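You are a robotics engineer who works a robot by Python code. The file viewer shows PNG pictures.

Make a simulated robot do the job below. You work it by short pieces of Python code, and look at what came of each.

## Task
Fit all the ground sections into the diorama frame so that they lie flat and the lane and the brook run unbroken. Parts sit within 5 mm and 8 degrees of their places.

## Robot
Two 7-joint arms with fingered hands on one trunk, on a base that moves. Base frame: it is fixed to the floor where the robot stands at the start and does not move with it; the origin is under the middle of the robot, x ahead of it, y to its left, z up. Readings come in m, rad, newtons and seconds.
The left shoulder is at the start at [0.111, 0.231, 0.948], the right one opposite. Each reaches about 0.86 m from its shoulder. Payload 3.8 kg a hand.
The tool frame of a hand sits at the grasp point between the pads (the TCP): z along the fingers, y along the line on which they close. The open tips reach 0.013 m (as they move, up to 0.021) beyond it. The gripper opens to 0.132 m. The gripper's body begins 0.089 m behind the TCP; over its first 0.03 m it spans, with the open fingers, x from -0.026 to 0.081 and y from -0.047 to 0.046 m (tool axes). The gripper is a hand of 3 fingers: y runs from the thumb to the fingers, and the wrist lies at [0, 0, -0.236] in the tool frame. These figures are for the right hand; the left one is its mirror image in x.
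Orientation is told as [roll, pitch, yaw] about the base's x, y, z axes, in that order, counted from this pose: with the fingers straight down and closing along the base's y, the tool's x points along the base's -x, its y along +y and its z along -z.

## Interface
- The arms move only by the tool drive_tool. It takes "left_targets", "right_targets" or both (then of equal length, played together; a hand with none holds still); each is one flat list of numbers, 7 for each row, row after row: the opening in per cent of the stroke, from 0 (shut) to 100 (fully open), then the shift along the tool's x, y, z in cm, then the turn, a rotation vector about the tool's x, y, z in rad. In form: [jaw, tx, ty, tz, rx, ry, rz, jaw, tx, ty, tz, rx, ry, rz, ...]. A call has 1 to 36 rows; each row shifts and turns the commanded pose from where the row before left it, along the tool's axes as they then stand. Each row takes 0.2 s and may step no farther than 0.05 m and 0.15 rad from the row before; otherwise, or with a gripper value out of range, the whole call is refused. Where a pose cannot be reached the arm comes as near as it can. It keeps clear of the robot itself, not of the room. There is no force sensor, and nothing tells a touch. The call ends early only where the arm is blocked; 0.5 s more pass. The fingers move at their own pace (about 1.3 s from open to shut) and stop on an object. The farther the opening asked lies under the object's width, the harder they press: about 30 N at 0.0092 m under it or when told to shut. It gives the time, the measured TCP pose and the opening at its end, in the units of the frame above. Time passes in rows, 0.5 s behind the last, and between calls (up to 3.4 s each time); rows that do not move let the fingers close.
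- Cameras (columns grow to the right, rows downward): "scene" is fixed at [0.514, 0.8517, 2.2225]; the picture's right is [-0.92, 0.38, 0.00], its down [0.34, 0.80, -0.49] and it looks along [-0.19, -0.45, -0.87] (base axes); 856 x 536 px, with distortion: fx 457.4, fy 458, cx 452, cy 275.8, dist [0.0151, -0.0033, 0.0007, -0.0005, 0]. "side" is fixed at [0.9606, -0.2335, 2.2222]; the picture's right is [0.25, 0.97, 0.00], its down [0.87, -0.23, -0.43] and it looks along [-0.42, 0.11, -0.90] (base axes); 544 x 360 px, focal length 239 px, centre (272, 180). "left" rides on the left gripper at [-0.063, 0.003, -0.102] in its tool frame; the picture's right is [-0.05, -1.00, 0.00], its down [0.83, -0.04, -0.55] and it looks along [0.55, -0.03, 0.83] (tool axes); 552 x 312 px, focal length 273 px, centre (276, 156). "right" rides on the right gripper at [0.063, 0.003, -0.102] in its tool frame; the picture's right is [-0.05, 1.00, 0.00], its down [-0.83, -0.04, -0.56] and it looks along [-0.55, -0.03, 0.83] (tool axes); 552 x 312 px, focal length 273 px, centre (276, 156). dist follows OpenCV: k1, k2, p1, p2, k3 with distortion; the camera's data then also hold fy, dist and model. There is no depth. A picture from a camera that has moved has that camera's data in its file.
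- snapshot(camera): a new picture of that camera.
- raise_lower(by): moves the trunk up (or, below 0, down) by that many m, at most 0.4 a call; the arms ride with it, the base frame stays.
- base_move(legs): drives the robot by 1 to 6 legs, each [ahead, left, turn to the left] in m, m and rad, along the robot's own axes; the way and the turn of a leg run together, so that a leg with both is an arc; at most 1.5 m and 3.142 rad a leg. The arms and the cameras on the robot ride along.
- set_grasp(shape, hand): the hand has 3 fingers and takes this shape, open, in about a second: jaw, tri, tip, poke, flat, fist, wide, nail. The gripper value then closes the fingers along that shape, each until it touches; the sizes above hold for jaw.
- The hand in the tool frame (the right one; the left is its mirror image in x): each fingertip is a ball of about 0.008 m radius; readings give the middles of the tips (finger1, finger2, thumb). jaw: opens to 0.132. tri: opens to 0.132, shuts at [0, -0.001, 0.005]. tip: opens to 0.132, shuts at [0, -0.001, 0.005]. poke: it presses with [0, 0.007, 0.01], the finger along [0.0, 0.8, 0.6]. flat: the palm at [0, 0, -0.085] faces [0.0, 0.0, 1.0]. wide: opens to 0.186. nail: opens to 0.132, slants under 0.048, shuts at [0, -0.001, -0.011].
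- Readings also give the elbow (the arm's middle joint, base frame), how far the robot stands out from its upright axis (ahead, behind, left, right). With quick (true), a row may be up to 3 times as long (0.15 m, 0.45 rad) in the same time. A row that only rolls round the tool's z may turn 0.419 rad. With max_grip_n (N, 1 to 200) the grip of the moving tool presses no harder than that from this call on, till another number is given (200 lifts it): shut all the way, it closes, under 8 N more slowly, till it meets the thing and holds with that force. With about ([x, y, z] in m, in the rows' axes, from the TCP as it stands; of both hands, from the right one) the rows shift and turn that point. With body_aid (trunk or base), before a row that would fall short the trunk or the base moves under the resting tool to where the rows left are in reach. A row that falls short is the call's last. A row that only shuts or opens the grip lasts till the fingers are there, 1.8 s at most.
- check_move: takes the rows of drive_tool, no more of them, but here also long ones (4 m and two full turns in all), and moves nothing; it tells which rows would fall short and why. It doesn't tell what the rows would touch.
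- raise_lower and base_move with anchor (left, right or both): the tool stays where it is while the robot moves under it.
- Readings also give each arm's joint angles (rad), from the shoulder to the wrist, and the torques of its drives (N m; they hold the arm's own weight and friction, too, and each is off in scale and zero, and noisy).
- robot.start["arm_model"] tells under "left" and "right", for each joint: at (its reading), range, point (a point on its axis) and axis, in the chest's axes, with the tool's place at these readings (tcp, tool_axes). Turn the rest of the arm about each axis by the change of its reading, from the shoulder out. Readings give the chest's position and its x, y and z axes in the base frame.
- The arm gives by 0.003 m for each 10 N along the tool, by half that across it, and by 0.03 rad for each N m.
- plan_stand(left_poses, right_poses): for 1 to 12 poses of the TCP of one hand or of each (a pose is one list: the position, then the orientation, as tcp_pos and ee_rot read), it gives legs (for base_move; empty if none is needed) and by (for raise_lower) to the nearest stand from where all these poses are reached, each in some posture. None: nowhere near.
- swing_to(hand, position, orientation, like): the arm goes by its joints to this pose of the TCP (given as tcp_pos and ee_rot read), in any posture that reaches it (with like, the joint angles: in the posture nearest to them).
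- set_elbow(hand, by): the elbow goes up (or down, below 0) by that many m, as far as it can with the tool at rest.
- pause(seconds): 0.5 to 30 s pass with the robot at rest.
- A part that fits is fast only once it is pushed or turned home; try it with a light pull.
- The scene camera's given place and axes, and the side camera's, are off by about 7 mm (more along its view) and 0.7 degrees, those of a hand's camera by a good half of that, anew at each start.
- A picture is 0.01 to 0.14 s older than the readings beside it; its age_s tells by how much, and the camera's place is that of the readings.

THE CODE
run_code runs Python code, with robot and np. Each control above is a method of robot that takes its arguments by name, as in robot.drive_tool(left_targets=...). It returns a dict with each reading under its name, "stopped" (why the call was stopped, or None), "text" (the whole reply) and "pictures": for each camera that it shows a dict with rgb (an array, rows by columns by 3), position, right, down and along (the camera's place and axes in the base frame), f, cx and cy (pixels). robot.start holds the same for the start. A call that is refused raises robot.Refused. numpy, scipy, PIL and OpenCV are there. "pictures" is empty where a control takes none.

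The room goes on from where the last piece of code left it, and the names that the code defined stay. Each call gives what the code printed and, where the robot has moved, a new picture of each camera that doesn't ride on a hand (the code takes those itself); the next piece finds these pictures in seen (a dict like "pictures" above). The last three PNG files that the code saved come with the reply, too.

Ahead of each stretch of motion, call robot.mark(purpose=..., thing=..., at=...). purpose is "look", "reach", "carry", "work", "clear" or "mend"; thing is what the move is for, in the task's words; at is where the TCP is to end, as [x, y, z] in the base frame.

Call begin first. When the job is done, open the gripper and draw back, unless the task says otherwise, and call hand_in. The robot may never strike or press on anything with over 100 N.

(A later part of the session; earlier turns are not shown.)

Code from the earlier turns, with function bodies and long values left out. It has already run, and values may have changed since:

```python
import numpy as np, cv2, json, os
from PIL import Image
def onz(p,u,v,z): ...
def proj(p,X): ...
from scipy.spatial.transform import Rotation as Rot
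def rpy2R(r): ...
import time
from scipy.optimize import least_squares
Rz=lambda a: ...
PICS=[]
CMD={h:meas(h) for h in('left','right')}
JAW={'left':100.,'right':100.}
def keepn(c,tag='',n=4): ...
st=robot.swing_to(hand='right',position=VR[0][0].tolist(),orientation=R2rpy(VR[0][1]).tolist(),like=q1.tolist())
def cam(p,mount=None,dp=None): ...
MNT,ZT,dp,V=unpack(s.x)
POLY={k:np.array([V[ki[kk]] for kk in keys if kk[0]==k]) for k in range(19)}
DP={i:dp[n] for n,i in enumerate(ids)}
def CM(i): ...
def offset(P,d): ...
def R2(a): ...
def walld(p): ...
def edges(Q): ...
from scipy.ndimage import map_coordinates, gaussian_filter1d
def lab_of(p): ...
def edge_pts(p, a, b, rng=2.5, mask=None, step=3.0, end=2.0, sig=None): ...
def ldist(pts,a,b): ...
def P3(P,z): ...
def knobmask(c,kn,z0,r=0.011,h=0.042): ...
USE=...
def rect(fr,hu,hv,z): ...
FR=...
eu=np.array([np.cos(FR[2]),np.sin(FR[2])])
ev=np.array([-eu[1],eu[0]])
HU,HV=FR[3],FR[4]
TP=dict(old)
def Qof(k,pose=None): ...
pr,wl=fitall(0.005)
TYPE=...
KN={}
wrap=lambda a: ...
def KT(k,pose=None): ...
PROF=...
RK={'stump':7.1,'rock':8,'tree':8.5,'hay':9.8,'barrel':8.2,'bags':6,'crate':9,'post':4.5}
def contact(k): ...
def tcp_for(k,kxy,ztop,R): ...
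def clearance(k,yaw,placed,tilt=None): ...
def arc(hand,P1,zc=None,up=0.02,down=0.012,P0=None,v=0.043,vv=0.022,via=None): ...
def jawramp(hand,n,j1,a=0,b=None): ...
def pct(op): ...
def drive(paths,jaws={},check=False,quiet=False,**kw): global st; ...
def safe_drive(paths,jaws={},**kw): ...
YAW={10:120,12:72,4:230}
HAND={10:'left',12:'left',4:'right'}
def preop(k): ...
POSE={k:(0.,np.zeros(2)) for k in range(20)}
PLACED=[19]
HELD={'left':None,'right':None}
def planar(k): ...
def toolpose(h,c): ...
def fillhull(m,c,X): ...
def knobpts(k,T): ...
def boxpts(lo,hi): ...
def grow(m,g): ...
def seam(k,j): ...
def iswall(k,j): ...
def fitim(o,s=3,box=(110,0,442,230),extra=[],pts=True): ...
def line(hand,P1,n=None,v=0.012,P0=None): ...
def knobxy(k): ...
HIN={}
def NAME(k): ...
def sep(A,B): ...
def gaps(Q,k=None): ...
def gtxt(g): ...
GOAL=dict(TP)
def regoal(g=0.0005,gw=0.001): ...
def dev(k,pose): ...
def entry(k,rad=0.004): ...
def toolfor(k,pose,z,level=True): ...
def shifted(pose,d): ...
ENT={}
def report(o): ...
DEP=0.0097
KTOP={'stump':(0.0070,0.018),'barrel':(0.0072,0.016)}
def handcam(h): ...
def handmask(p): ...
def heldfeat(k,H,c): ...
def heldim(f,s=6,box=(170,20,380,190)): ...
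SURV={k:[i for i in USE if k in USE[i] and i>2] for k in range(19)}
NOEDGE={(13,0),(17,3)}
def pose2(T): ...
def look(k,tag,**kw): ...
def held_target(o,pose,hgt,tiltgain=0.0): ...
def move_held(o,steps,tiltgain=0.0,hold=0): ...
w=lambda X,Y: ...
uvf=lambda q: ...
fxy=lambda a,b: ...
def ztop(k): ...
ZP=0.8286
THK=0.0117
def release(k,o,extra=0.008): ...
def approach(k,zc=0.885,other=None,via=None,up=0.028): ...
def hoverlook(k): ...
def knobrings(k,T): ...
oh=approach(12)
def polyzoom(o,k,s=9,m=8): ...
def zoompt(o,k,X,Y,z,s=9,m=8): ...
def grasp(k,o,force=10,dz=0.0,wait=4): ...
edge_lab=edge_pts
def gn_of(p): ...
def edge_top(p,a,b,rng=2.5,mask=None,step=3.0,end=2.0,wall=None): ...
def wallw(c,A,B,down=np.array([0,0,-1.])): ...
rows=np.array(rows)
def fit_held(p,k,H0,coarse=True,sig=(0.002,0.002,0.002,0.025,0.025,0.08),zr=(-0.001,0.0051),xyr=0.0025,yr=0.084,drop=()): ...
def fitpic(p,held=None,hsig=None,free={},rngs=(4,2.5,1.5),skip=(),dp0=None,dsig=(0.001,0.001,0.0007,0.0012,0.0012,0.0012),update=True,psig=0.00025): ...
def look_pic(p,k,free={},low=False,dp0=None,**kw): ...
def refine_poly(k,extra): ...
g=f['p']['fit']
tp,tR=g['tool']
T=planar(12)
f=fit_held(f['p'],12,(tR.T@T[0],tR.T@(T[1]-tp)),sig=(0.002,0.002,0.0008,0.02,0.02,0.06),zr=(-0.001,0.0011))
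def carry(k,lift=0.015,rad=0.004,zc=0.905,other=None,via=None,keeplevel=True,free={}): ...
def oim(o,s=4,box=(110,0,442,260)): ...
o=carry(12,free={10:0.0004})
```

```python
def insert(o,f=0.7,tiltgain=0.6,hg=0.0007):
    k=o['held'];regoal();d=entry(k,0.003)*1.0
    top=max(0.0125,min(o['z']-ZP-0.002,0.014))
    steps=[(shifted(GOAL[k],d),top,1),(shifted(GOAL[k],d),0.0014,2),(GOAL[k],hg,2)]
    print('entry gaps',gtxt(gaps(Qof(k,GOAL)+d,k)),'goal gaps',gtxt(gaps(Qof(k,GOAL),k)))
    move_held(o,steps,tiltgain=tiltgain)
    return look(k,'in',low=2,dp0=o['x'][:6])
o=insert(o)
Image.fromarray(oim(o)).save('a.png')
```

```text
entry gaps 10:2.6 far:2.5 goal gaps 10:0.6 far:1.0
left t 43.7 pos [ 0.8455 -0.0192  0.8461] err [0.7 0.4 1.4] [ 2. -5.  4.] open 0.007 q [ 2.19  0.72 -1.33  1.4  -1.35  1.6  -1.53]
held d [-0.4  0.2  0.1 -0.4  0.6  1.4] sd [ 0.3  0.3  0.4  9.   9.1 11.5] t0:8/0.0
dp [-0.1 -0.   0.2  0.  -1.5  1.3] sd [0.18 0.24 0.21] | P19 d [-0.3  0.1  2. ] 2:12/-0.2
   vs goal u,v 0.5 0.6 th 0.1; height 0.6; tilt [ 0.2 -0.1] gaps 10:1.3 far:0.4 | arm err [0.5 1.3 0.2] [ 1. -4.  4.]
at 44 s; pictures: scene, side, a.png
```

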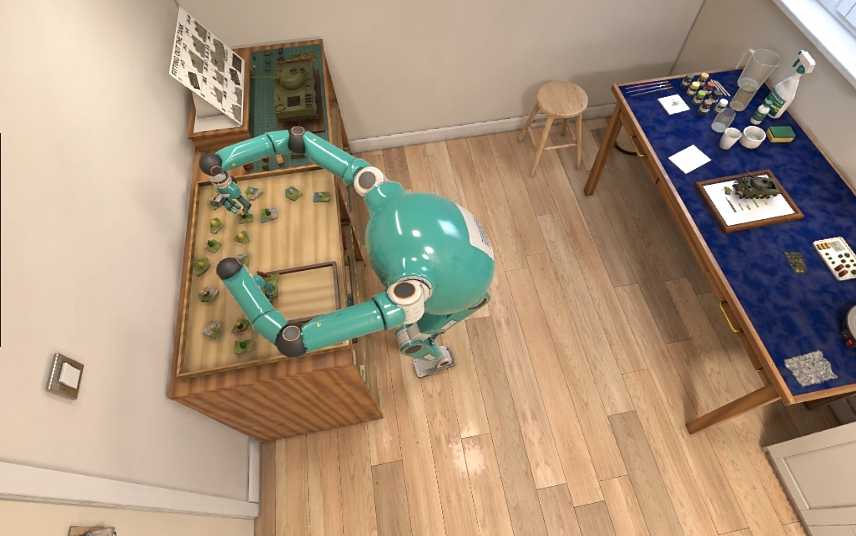

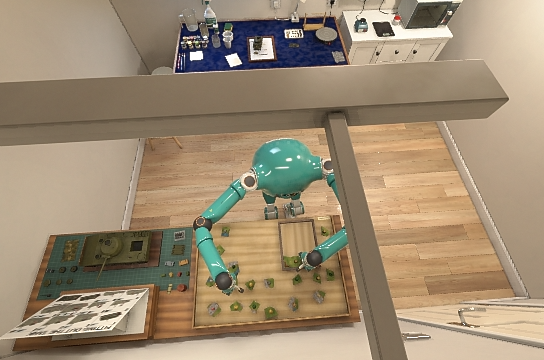

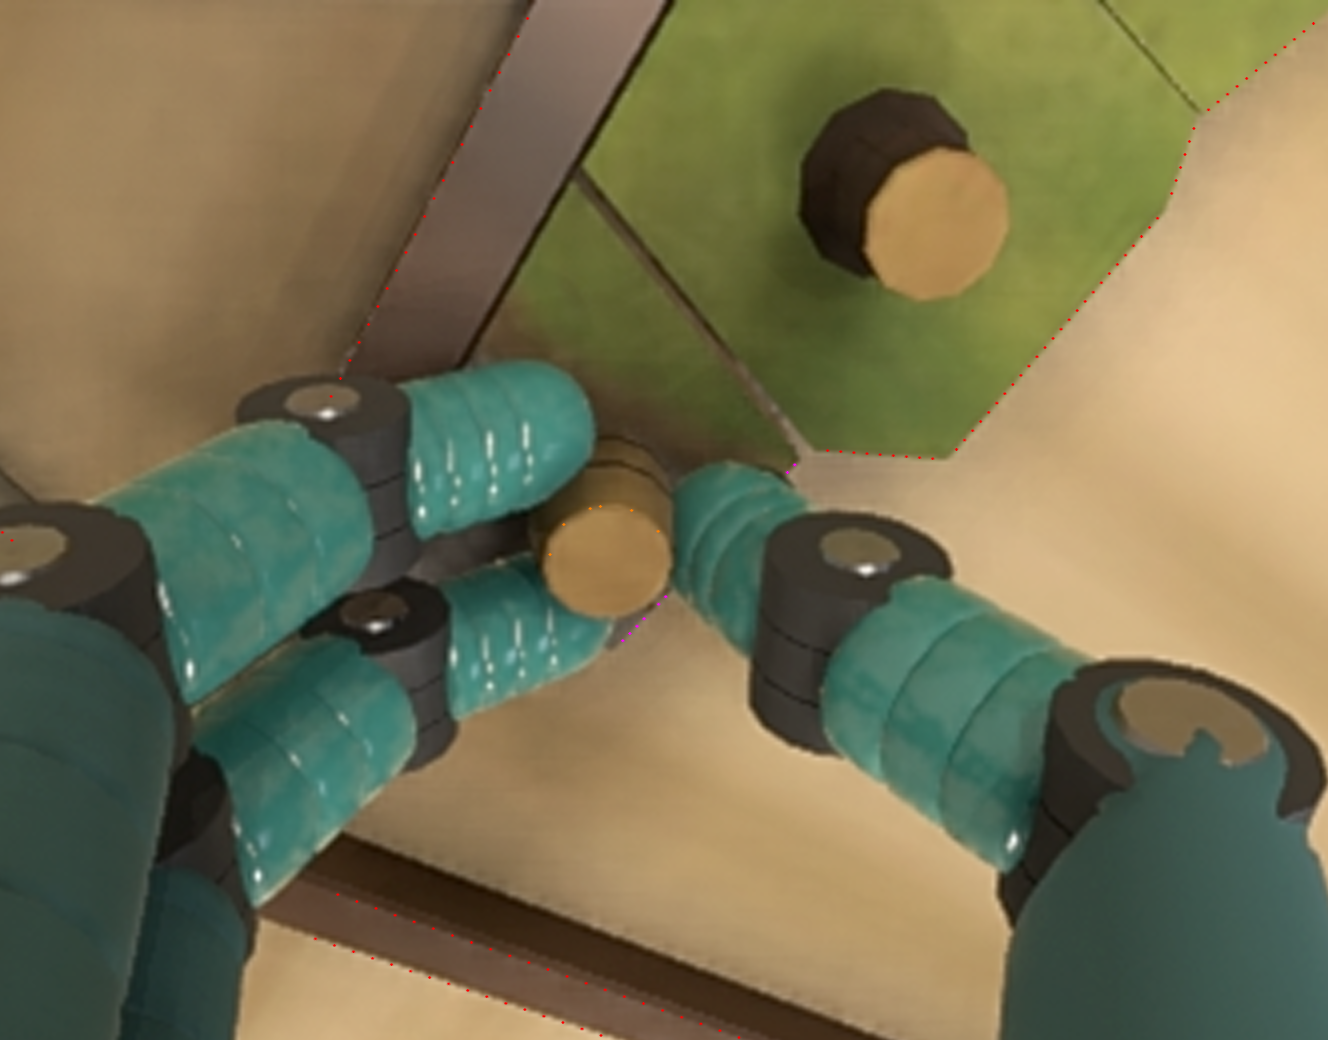

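```python
def finish(o,gain=1.1,extra=0.008,d=None,hz=0.0):
    k=o['held'];h=HAND[k];pose=o['pose'];dd=(KT(k,GOAL)-KT(k,{k:pose}))*gain if d is None else d
    th=pose[0]+wrap(GOAL[k][0]-pose[0]);np_=(th,KT(k,{k:pose})+dd-R2(th)@KN[k])
    P1=held_target(o,np_,o['z']-ZP);P2=held_target(o,np_,min(hz,o['z']-ZP))
    robot.mark(purpose="carry",thing=NAME(k),at=P2[0].tolist())
    j=pct(contact(k)[0]+extra);drive({h:[P1,P2,P2,P2]},{h:[0,0,0,j]},quiet=True)
    HELD[h]=None;POSE[k]=GOAL[k];PLACED.append(k);p=keepn(h,'free%d'%k)
    r=fitpic(p,free={k:0.0008},dp0=o['x'][:6]);print('open',st[h+'_opening'],r['txt']);print('   placed: dev',dev(k,POSE[k]),'gaps',gtxt(gaps(Qof(k,POSE),k)));return r
r=finish(o,d=-ev*0.0009)
Image.fromarray(oim(r)).save('a.png')
```

```text
open 0.0172 dp [-0.5  0.6 -0.5 -0.6  0.  -0.4] sd [0.18 0.25 0.21] | P12 d [ 0.  -1.   6.7] 0:8/0.0 1:3/0.1
   placed: dev [ 0.5 -2.1  0.6] gaps 10:-0.2 far:0.6
at 45 s; pictures: scene, side, a.png
```

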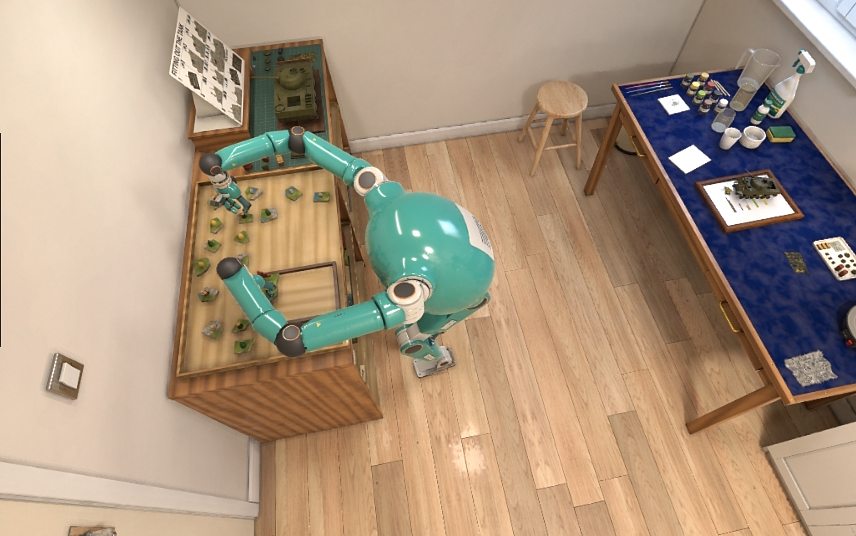

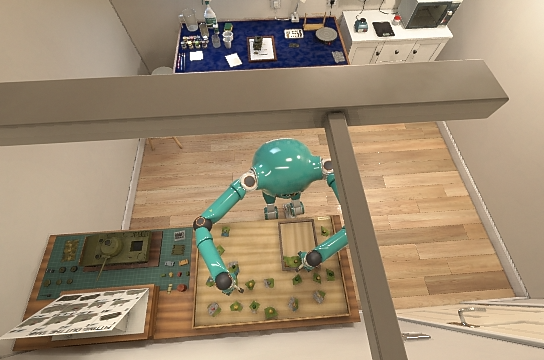

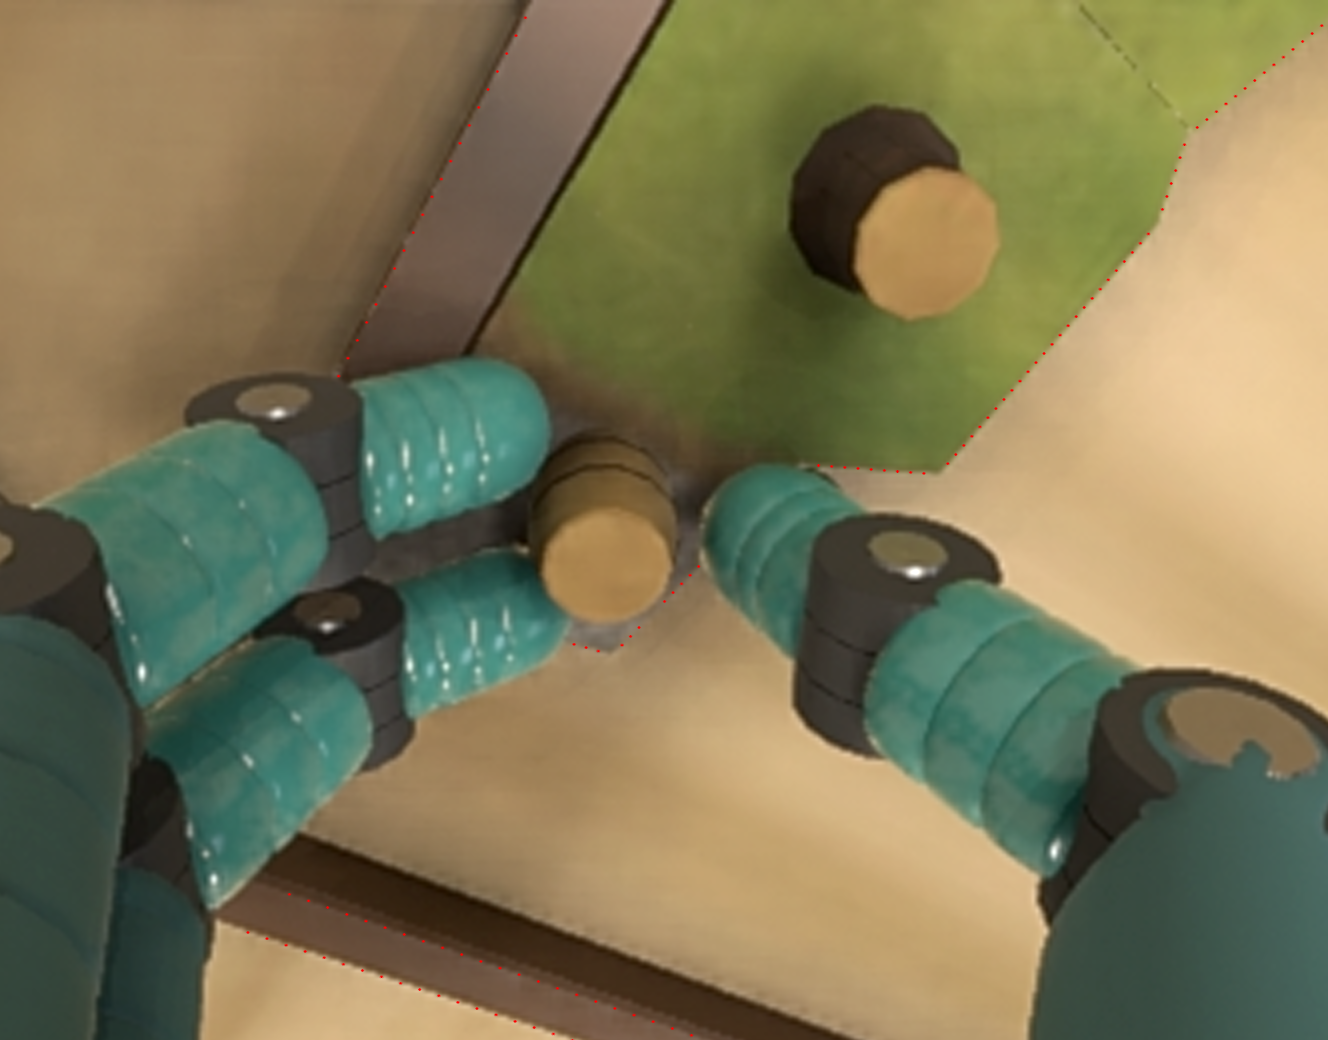

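```python
def regoal(g=0.0008,gw=0.001):
    fr=[k for k in range(19) if k not in PLACED];c0={k:POLY[k].mean(0) for k in POLY}
    def un(x):
        P={k:POSE[k] for k in PLACED};P.update({k:(x[3*n],x[3*n+1:3*n+3]-R2(x[3*n])@c0[k]) for n,k in enumerate(fr)});return P
    xn=np.ravel([np.r_[TP[k][0],R2(TP[k][0])@c0[k]+TP[k][1]] for k in fr])
    def res(x):
        P=un(x);Q={k:Qof(k,P) for k in P};r=[]
        for k,j,m,i in pr:
            if k in PLACED and m in PLACED:continue
            a,b=edges(Q[k])[j];c,e=edges(Q[m])[i];w=min(1,np.linalg.norm(b-a)/0.03);d=(ldist(np.array([c,e]),a,b)-g)*1000
            r+=list(w*np.where(d<0,2*d,0.6*d))
        for k,j,w in wl:
            if k in PLACED:continue
            d=np.array([walld(v)[w]-gw for v in edges(Q[k])[j]])*1000
            r+=list(np.where(d<0,2*d,d*(0.6 if w in(0,3) else 0.15)))+[0.5*(d[0]-d[1])]
        return np.r_[r,(x-xn)*np.tile([10,250,250],len(fr))]
    s=least_squares(res,xn,loss='soft_l1',f_scale=0.5,x_scale=1e-3,max_nfev=25);GOAL.update(un(s.x))
def grasp(k,o,force=10,dz=0.0,wait=4,other=None):
    h=HAND[k];R=CMD[h][1];tgt=tcp_for(k,knobxy(k),ZT+dz,R);err=o['tool'][0]-CMD[h][0]
    robot.mark(purpose="reach",thing=NAME(k),at=tgt.tolist())
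    path=line(h,(tgt-err*[0.6,0.6,0.6]-[0,0,0.0004],R));paths={};jaws={}
    if other:
        h2,P2,zc2,j2=other;n2,s2=arc(h2,P2,zc=zc2,up=0.028);n=max(n2,len(path)+11);j=[JAW[h]]*(len(path)+1)+[0]*(n-len(path)-1);path+=[path[-1]]*(n-len(path))
        paths[h2]=s2(n);jaws[h2]=jawramp(h2,n,j2,n//2,n)
    else: j=[JAW[h]]*len(path)+[0]*(1+wait);path+=[path[-1]]*(1+wait)
    paths[h]=path;jaws[h]=j;safe_drive(paths,jaws,max_grip_n=force);print('tips',st[h+'_fingertips'])
    p=keepn(h,'grasp%d'%k);HELD[h]=(k,)
    g=fitpic(p,skip=(k,),rngs=(3,1.5));tp,tR=g['tool'];T=planar(k);H0=(tR.T@T[0],tR.T@(T[1]-tp))
    f=fit_held(p,k,H0,sig=(0.002,0.002,0.0008,0.02,0.02,0.06),zr=(-0.001,0.0011),xyr=0.0035);HIN[k]=f['H'];print(f['txt'])
    print('tool-target mm',((tp-tgt)*1000).round(1),'knob in tool',((HIN[k][0]@np.r_[KN[k],0]+HIN[k][1])*1000).round(1),'expected open',round(contact(k)[0],4))
    return f
def fitknob(o,k):
    p=o['p'];r,hh=KTOP[TYPE[k]];a=np.linspace(0,2*np.pi,11);y=KN[k].copy();R,t=o['Ts'][k]
    circ=lambda y:proj(o['c'],np.c_[y[0]+r*1.03*np.cos(a),y[1]+r*1.03*np.sin(a),np.full(11,hh)]@R.T+t)
    for rng in(3,2):
        uv=circ(y);ob=[(j,edge_lab(p,uv[j],uv[j+1],rng,handmask(p),step=2,end=1.5)) for j in range(10)]
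        y=least_squares(lambda y:np.concatenate([ldist(q,*circ(y)[j:j+2]) for j,q in ob]),y,loss='cauchy',f_scale=0.5,x_scale=1e-3).x
    print('knob moved',((y-KN[k])*1000).round(1));KN[k]=y
oh=hoverlook(4);fitknob(oh,4)
YAW.update({8:70,7:80});HAND.update({8:'left',7:'left',5:'right',1:'right'})
park=(np.array([0.88,0.25,0.905]),rpy2R([0,0,np.radians(20)]))
f=grasp(4,oh,other=('left',park,0.905,preop(8)))
Image.fromarray(heldim(f,5,(150,30,410,230))).save('a.png')
```

```text
dp [ 1.5  0.2 -1.1  0.8 -0.5  0.9] sd [0.24 0.22 0.2 ] | P4 d [ 0.  -0.  -0.7] 0:8/-0.0 2:15/0.1 3:12/0.0 4:27/0.1
P4 vertex change mm [0.  0.1 0.2 0.2 0.2] | close res 0:9/0.0 2:19/-0.0 3:15/0.0 4:32/0.0
   arm err [-0.3  0.  -0.1]
knob moved [-0.8 -0.5]
left t 49.1 pos [0.8792 0.2516 0.905 ] err [-0.8  1.6  0. ] [-3. -5.  2.] open 0.0223 q [ 2.25  1.38 -1.42  1.61 -1.3   1.66 -0.39]
right t 49.1 pos [ 0.8574 -0.4169  0.8342] err [ 1.3  0.9 -1. ] [ 5. -3. -0.] open 0.0078 q [ 1.78  1.41 -1.02  1.38 -1.52  1.69 -2.11]
tips [[0.0116, 0.0076, 0.0037], [-0.0121, 0.0109, 0.0041], [0.0, -0.0115, 0.0031]]
held d [-0.6  0.4  0.1 -1.7 -1.  20.6] sd [0.2 0.1 0.3 9.7 8.7 7. ] t0:7/0.0 t2:5/-0.0 t3:10/0.1 t4:46/-0.0 b4:21/-0.0
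tool-target mm [ 1.2  0.3 -1.1] knob in tool [-1.6  2.2 13.8] expected open 0.0075
at 49 s; pictures: scene, side, a.png
```

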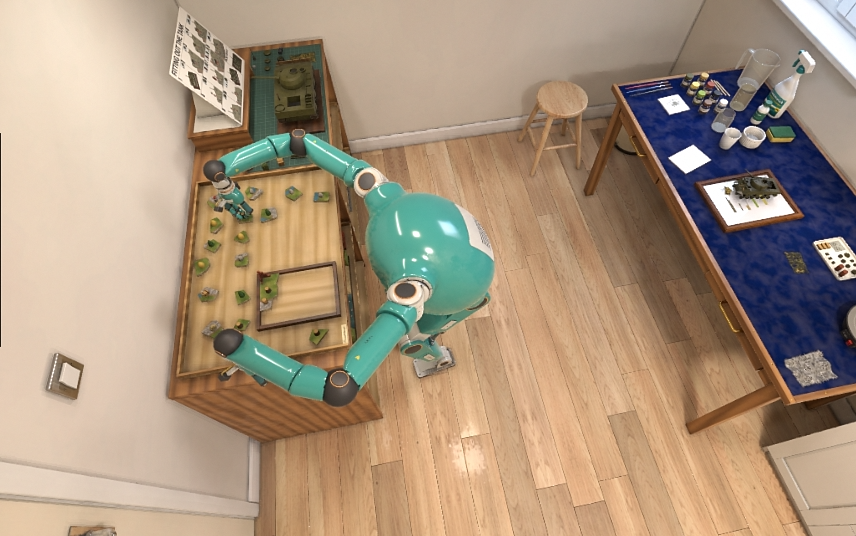

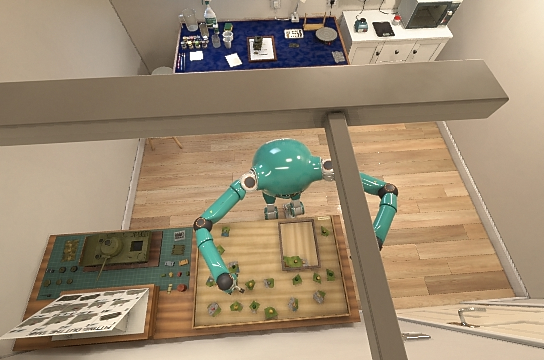

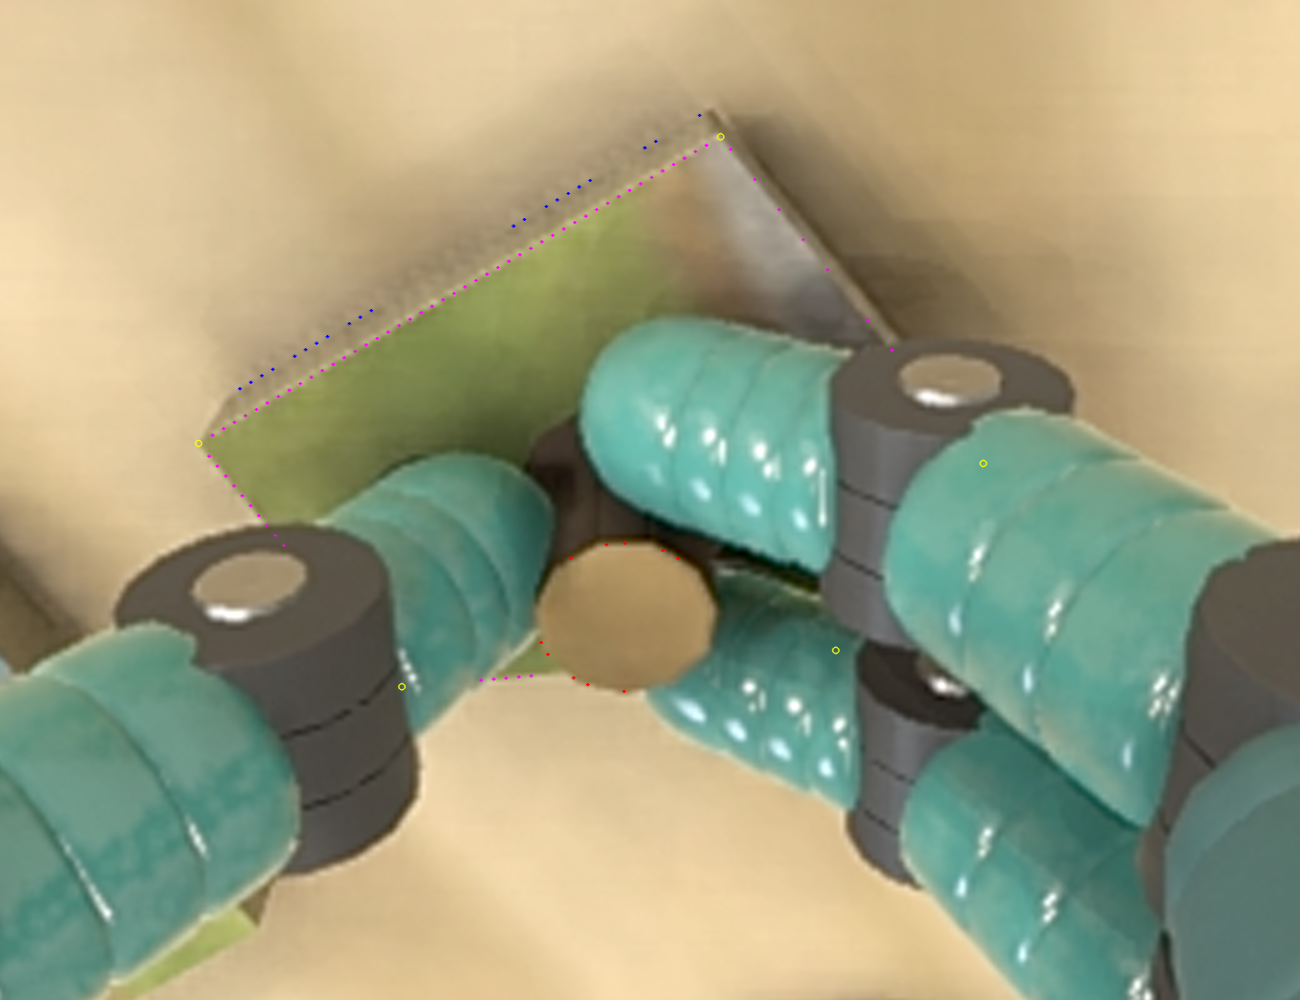

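```python
o=carry(4,zc=0.925,rad=0.005,free={12:0.0005,10:0.0003})
Image.fromarray(oim(o)).save('a.png')
```

```text
goal dev [ 0.4 -1.  -0. ] gaps 12:1.7 far:0.9 left:2.2 | entry [-3. -0.] 12:2.2 far:3.9 left:2.2
right t 53.2 pos [0.8543 0.0334 0.8571] err [ 1.6  0.8 -0.3] [ 6.  3. -1.] open 0.0077 q [ 2.22  0.52 -1.29  1.25 -1.46  1.65  0.23]
held d [ 1.   0.8 -1.6  5.5  9.4  6.5] sd [ 0.2  0.1  0.4 11.2  9.3  7.2] t0:8/-0.1 t2:3/0.1 t3:10/-0.2 t4:47/0.0 b4:44/0.3
dp [ 0.6 -0.1 -0.2 -0.2  0.1 -0.5] sd [0.23 0.24 0.24] | P10 d [ 0.1 -0.   1.8] 1:4/0.0 2:31/0.0 3:9/-0.0 | P12 d [ 0.1  0.1 -2.5] 0:21/0.0 1:24/-0.0
   vs goal u,v -1.8 -0.5 th -0.5; height 16.3; tilt [-0.  -0.3] gaps 12:1.3 far:2.5 left:2.8 | arm err [ 0.8  0.5 -0.2] [ 4.  2. -1.]
at 53 s; pictures: scene, side, a.png
```

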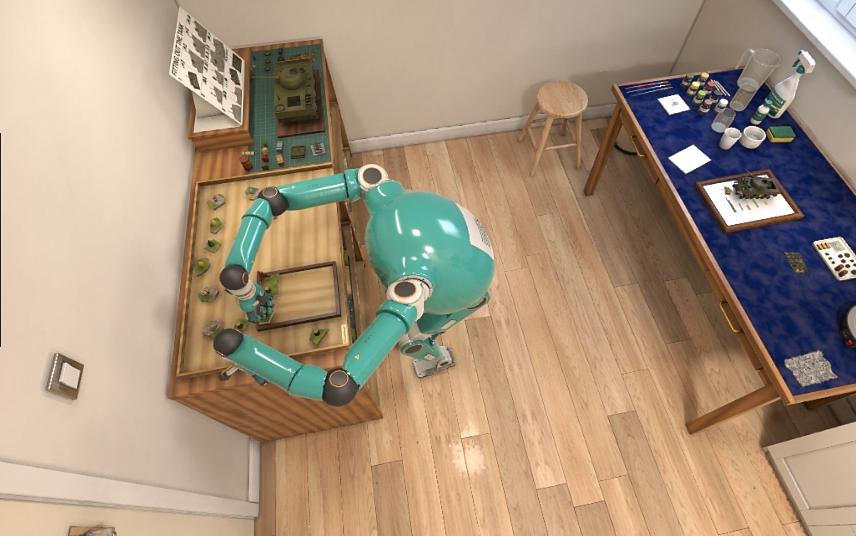

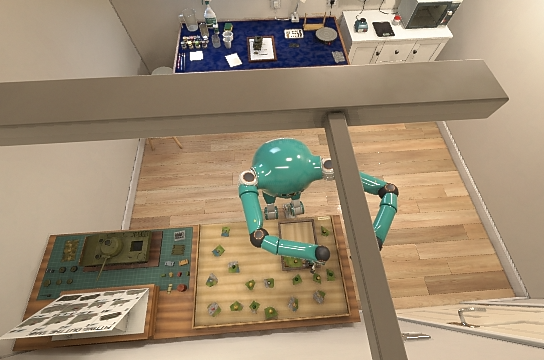

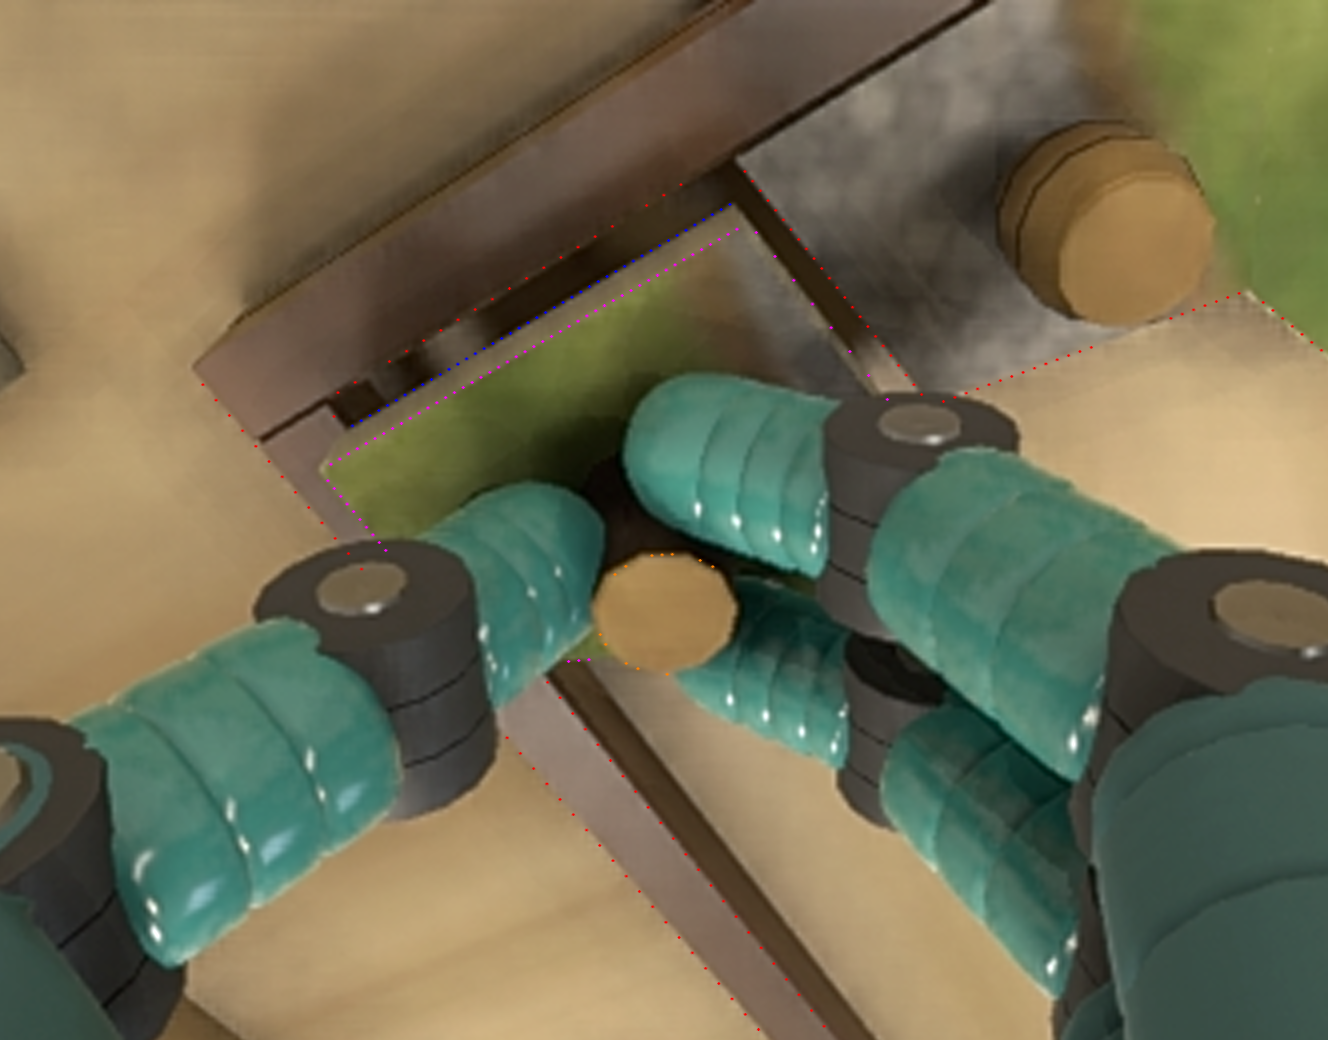

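```python
def insert(o,tiltgain=0.6,hg=0.0007,bias=None,rad=0.003):
    k=o['held'];regoal();d=entry(k,rad)
    if bias is not None:GOAL[k]=shifted(GOAL[k],bias);d=d-bias
    top=max(0.0128,min(o['z']-ZP-0.002,0.014))
    steps=[(shifted(GOAL[k],d),top,1),(shifted(GOAL[k],d),0.0014,3),(GOAL[k],hg,2)]
    print('entry gaps',gtxt(gaps(Qof(k,GOAL)+d,k)),'goal gaps',gtxt(gaps(Qof(k,GOAL),k)))
    move_held(o,steps,tiltgain=tiltgain)
    return look(k,'in',low=2,dp0=o['x'][:6])
o=insert(o,bias=-ev*0.0005)
Image.fromarray(oim(o)).save('a.png')
```

```text
entry gaps 12:2.1 far:3.4 left:2.1 goal gaps 12:1.2 far:0.9 left:2.6
right t 54.6 pos [0.8539 0.033  0.8432] err [-0.5  0.6  1.5] [10.  2.  1.] open 0.0068 q [ 2.2   0.51 -1.3   1.25 -1.47  1.63  0.22]
held d [ 0.2 -0.2  0.1 -2.1  4.7 12.4] sd [ 0.3  0.3  0.4  9.8  8.1 20.7] t2:2/0.1
dp [ 0.7  0.5 -1.2 -0.3 -0.2 -0.7] sd [0.18 0.24 0.23]
   vs goal u,v -0.4 0.6 th -0.6; height 1.7; tilt [-0.2 -0.1] gaps 12:1.6 far:1.0 left:2.1 | arm err [0.1 1.1 0.9] [9. 1. 0.]
at 55 s; pictures: scene, side, a.png
```

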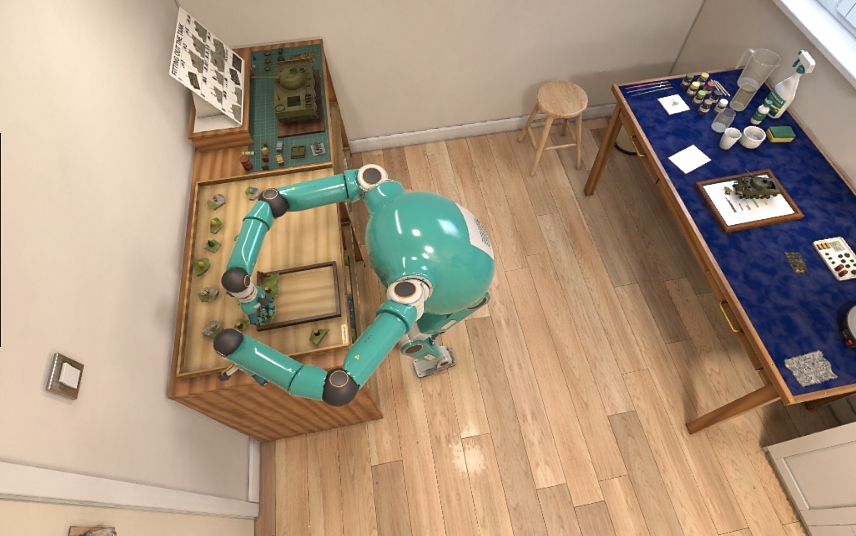

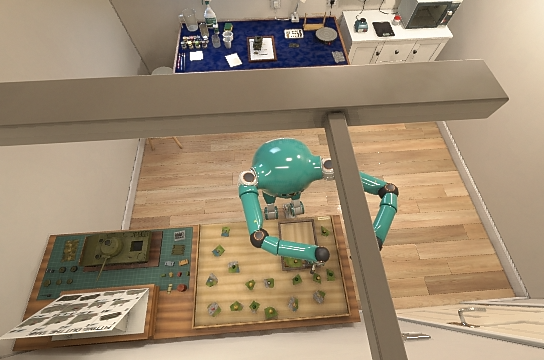

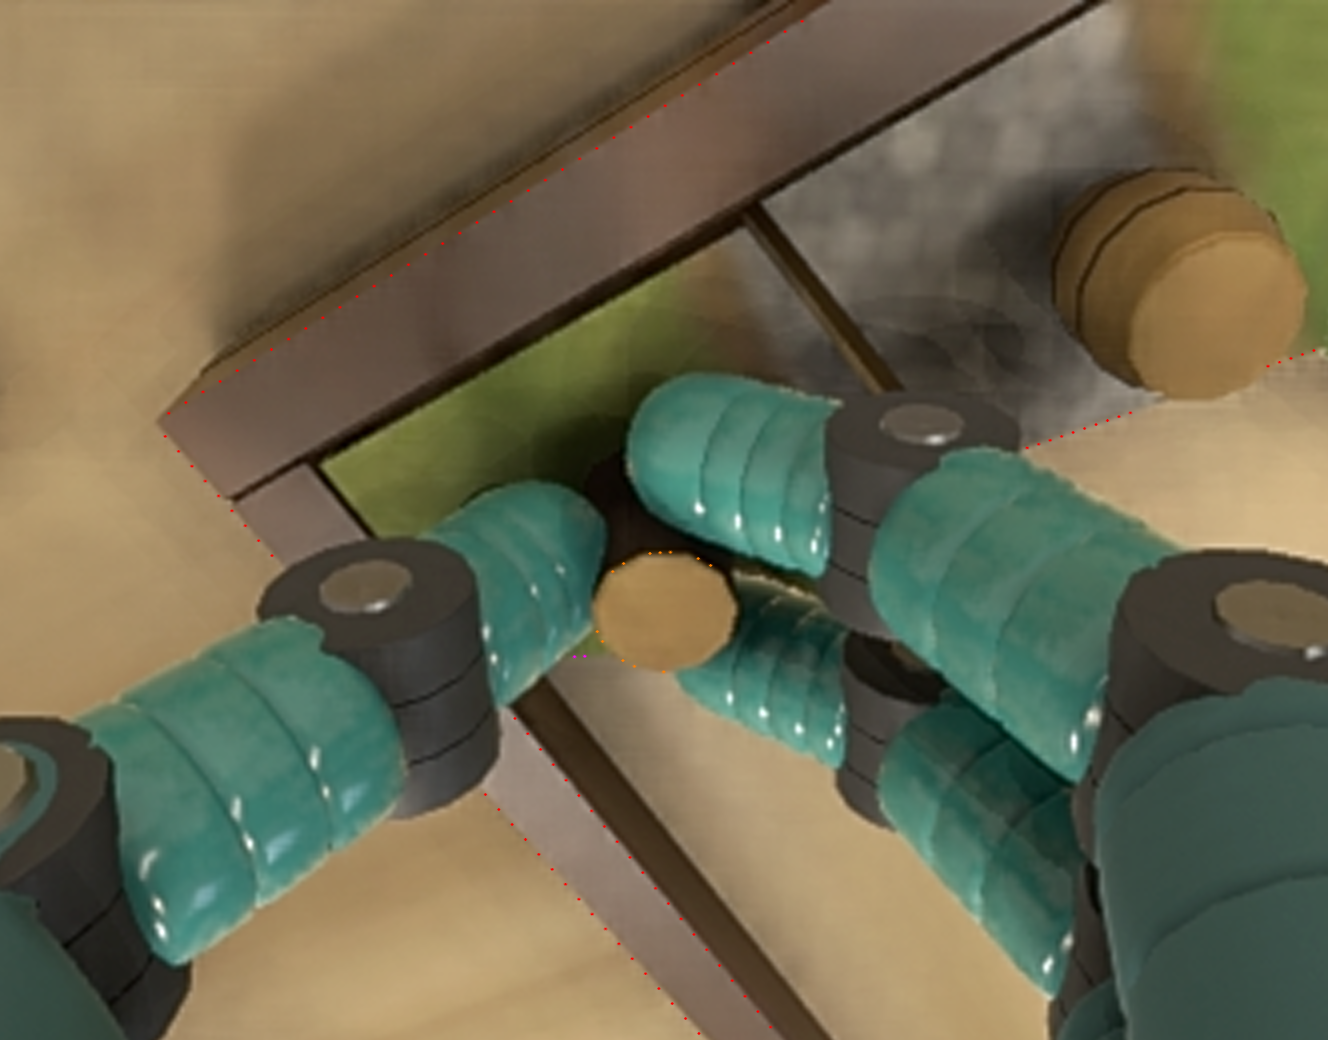

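```python
r=finish(o,gain=0.7)
im1=oim(r,3)
print([ (y,np.round(np.array(clearance(5,np.radians(y),[10,12,4]))*1000)) for y in(150,160,170,180)])
YAW[5]=168
oh=approach(5,zc=0.91)
Image.fromarray(im1).save('a.png');Image.fromarray(fitim(oh,4,(110,0,442,200),knobrings(5,oh['Ts'][5]))).save('b.png')
```

```text
open 0.0163 dp [ 0.5  0.6 -0.2 -0.  -0.  -0.6] sd [0.18 0.24 0.22] | P4 d [-0.6  1.2 18.9] 1:2/0.1 2:5/-0.2
   placed: dev [-0.4 -0.3  1.1] gaps 12:2.3 far:1.2 left:1.1
[(150, array([48., 10.])), (160, array([44., 13.])), (170, array([43., 16.])), (180, array([44., 16.]))]
right t 59.8 pos [ 0.8821 -0.3289  0.8637] err [-1.  -3.3 -1.8] [-0.  4. -3.] open 0.0282 q [ 2.01  1.26 -1.21  1.38 -1.46  1.7  -0.84]
dp [ 0.4  0.1 -0.7 -1.  -0.2 -0. ] sd [0.28 0.28 0.24] | P5 d [-0.  -0.2  0.1] 0:5/-0.2 1:20/0.2 3:19/0.1 4:11/0.1 5:24/0.1
P5 vertex change mm [0.3 0.1 0.1 0.5 0.1 0.2] | close res 0:6/0.1 1:24/-0.0 3:23/0.0 4:13/0.0 5:29/-0.0
   arm err [-1.9 -2.4 -2.7]
at 60 s; pictures: scene, side, a.png, b.png
```

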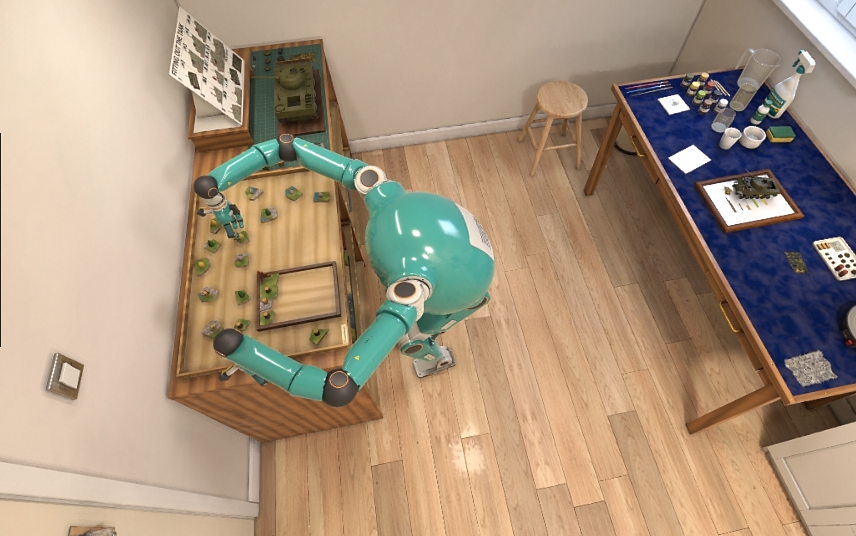

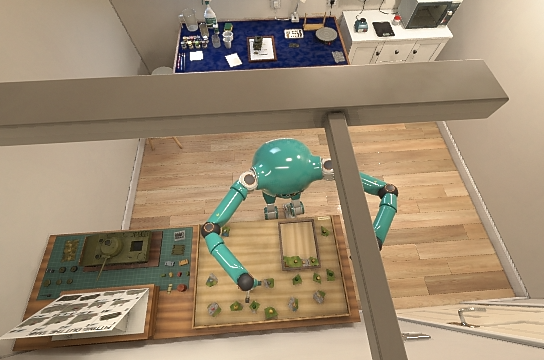

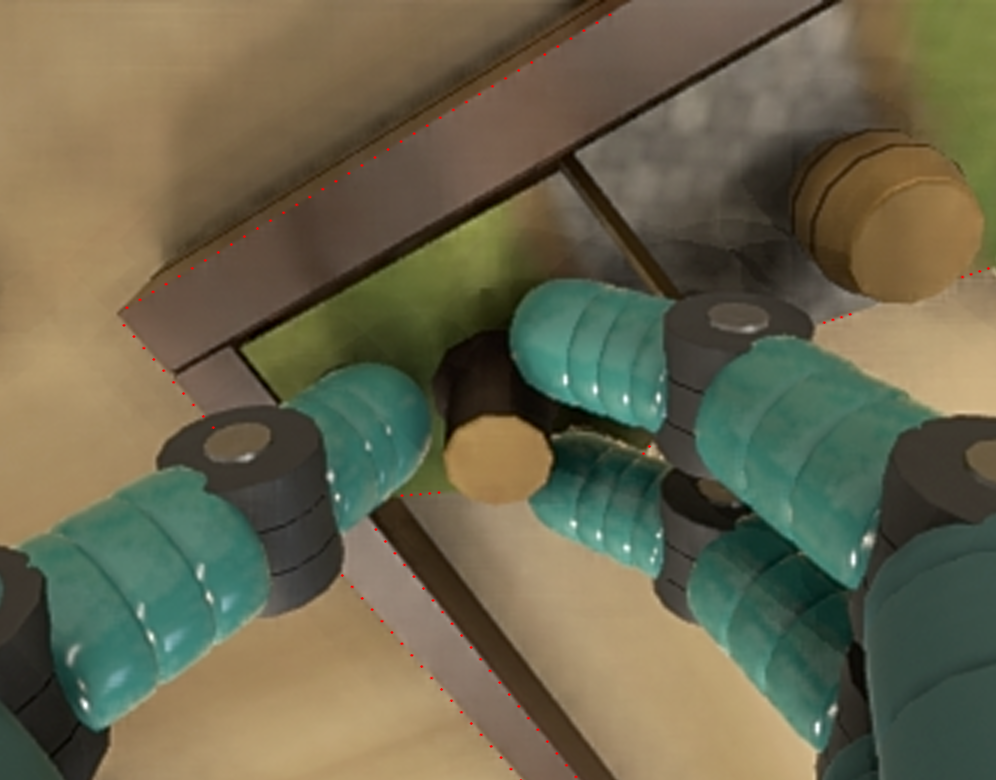

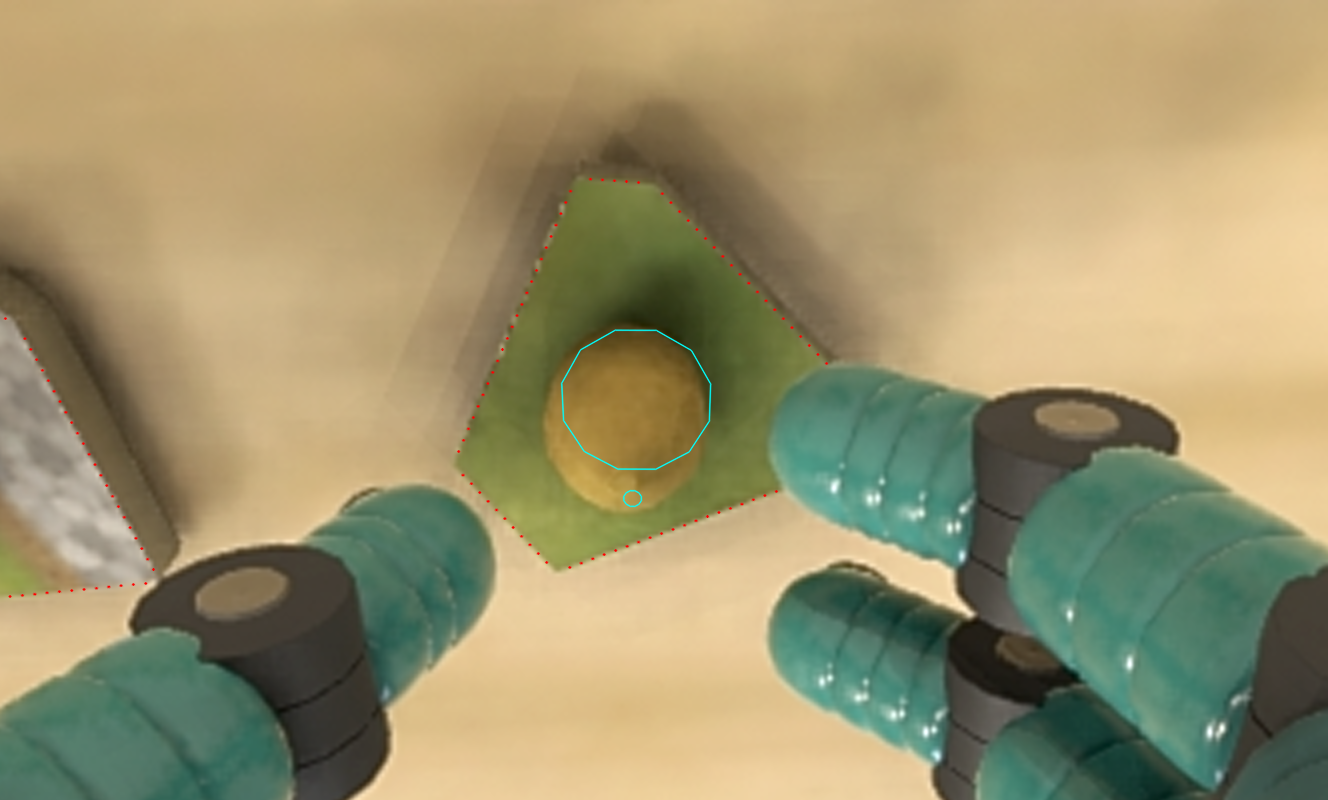

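```python
p=keepn('right','hover5b');o2=fitpic(p,free={5:0.0003});print(o2['txt'],p['position'],oh['p']['position']);print(((o2['tool'][0]-CMD['right'][0])*1000).round(1))
print([l for l in robot.check_move(right_targets=[JAW['right'],0,0,0,0,0,0])['text'].split('\n')])
tips=np.array(st['right_fingertips']);print((CMD['right'][0]+tips@CMD['right'][1].T).round(4))
print(st['chest position'],st['trunk travel left (down, up)'],st['robot x, y, heading'])
```

```text
dp [ 0.4  0.  -0.8 -0.9 -0.2 -0.1] sd [0.26 0.27 0.24] | P5 d [-0.  0. -0.] 0:5/0.1 1:20/-0.0 3:19/0.0 4:11/0.1 5:24/-0.1 [ 0.9419 -0.3447  0.9656] [ 0.9419 -0.3447  0.9656]
[-1.9 -2.4 -2.7]
['every row is in reach', 'right fingertips at the last pose, as now bent (base frame): [[0.89, -0.35, 0.86], [0.866, -0.345, 0.86], [0.887, -0.303, 0.861]]']
[[ 0.8902 -0.3497  0.861 ]
 [ 0.8668 -0.3447  0.8595]
 [ 0.8876 -0.3032  0.8618]]
[0.3573, 0.0162, 1.0124] [-0.31, 0.171] [0.3035, 0.0202, -0.081]
at 60 s; pictures: scene, side
```

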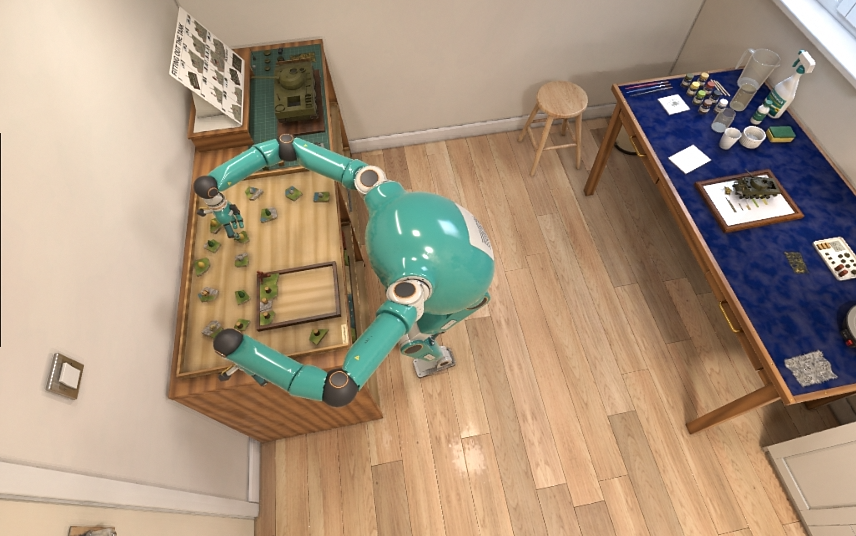

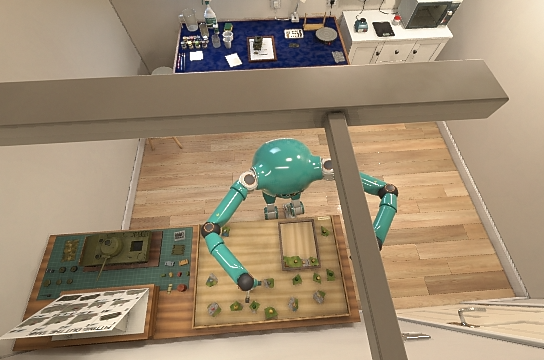

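```python
import ast
def sync(h):
    def q(t):
        l=[l for l in robot.check_move(**{h+'_targets':[JAW[h],*map(float,t),0,0,0]})['text'].split('\n') if l.startswith(h+' fingertips')][0];return np.mean(ast.literal_eval(l[l.index('[['):]),0)
    Ts=[np.array(t,float) for t in[(30.013,0.037,0.061),(-30.071,0.029,0.017),(0.043,30.087,0.053),(0.023,-30.049,0.079),(0.091,0.067,-30.033),(0.057,0.011,0.095)]]
    Y=np.array([q(t) for t in Ts]);X=np.array(Ts)/100+np.mean(st[h+'_fingertips'],0)
    R=Rot.align_vectors(Y-Y.mean(0),X-X.mean(0))[0].as_matrix();p=Y.mean(0)-R@X.mean(0)
    print(h,'true cmd - my cmd',((p-CMD[h][0])*1000).round(2),(Rot.from_matrix(R@CMD[h][1].T).as_rotvec()*1000).round(1),'fit',np.abs(X@R.T+p-Y).max().round(4));return p,R
t=time.time();SY={h:sync(h) for h in('left','right')};print(time.time()-t)
```

```text
left true cmd - my cmd [0.23 0.27 0.09] [-0.6 -2.8  1.9] fit 0.0004
right true cmd - my cmd [-0.43 -0.03 -0.31] [ 4.7 -0.7 -0.9] fit 0.0003
5.471013307571411
at 60 s; pictures: scene, side
```

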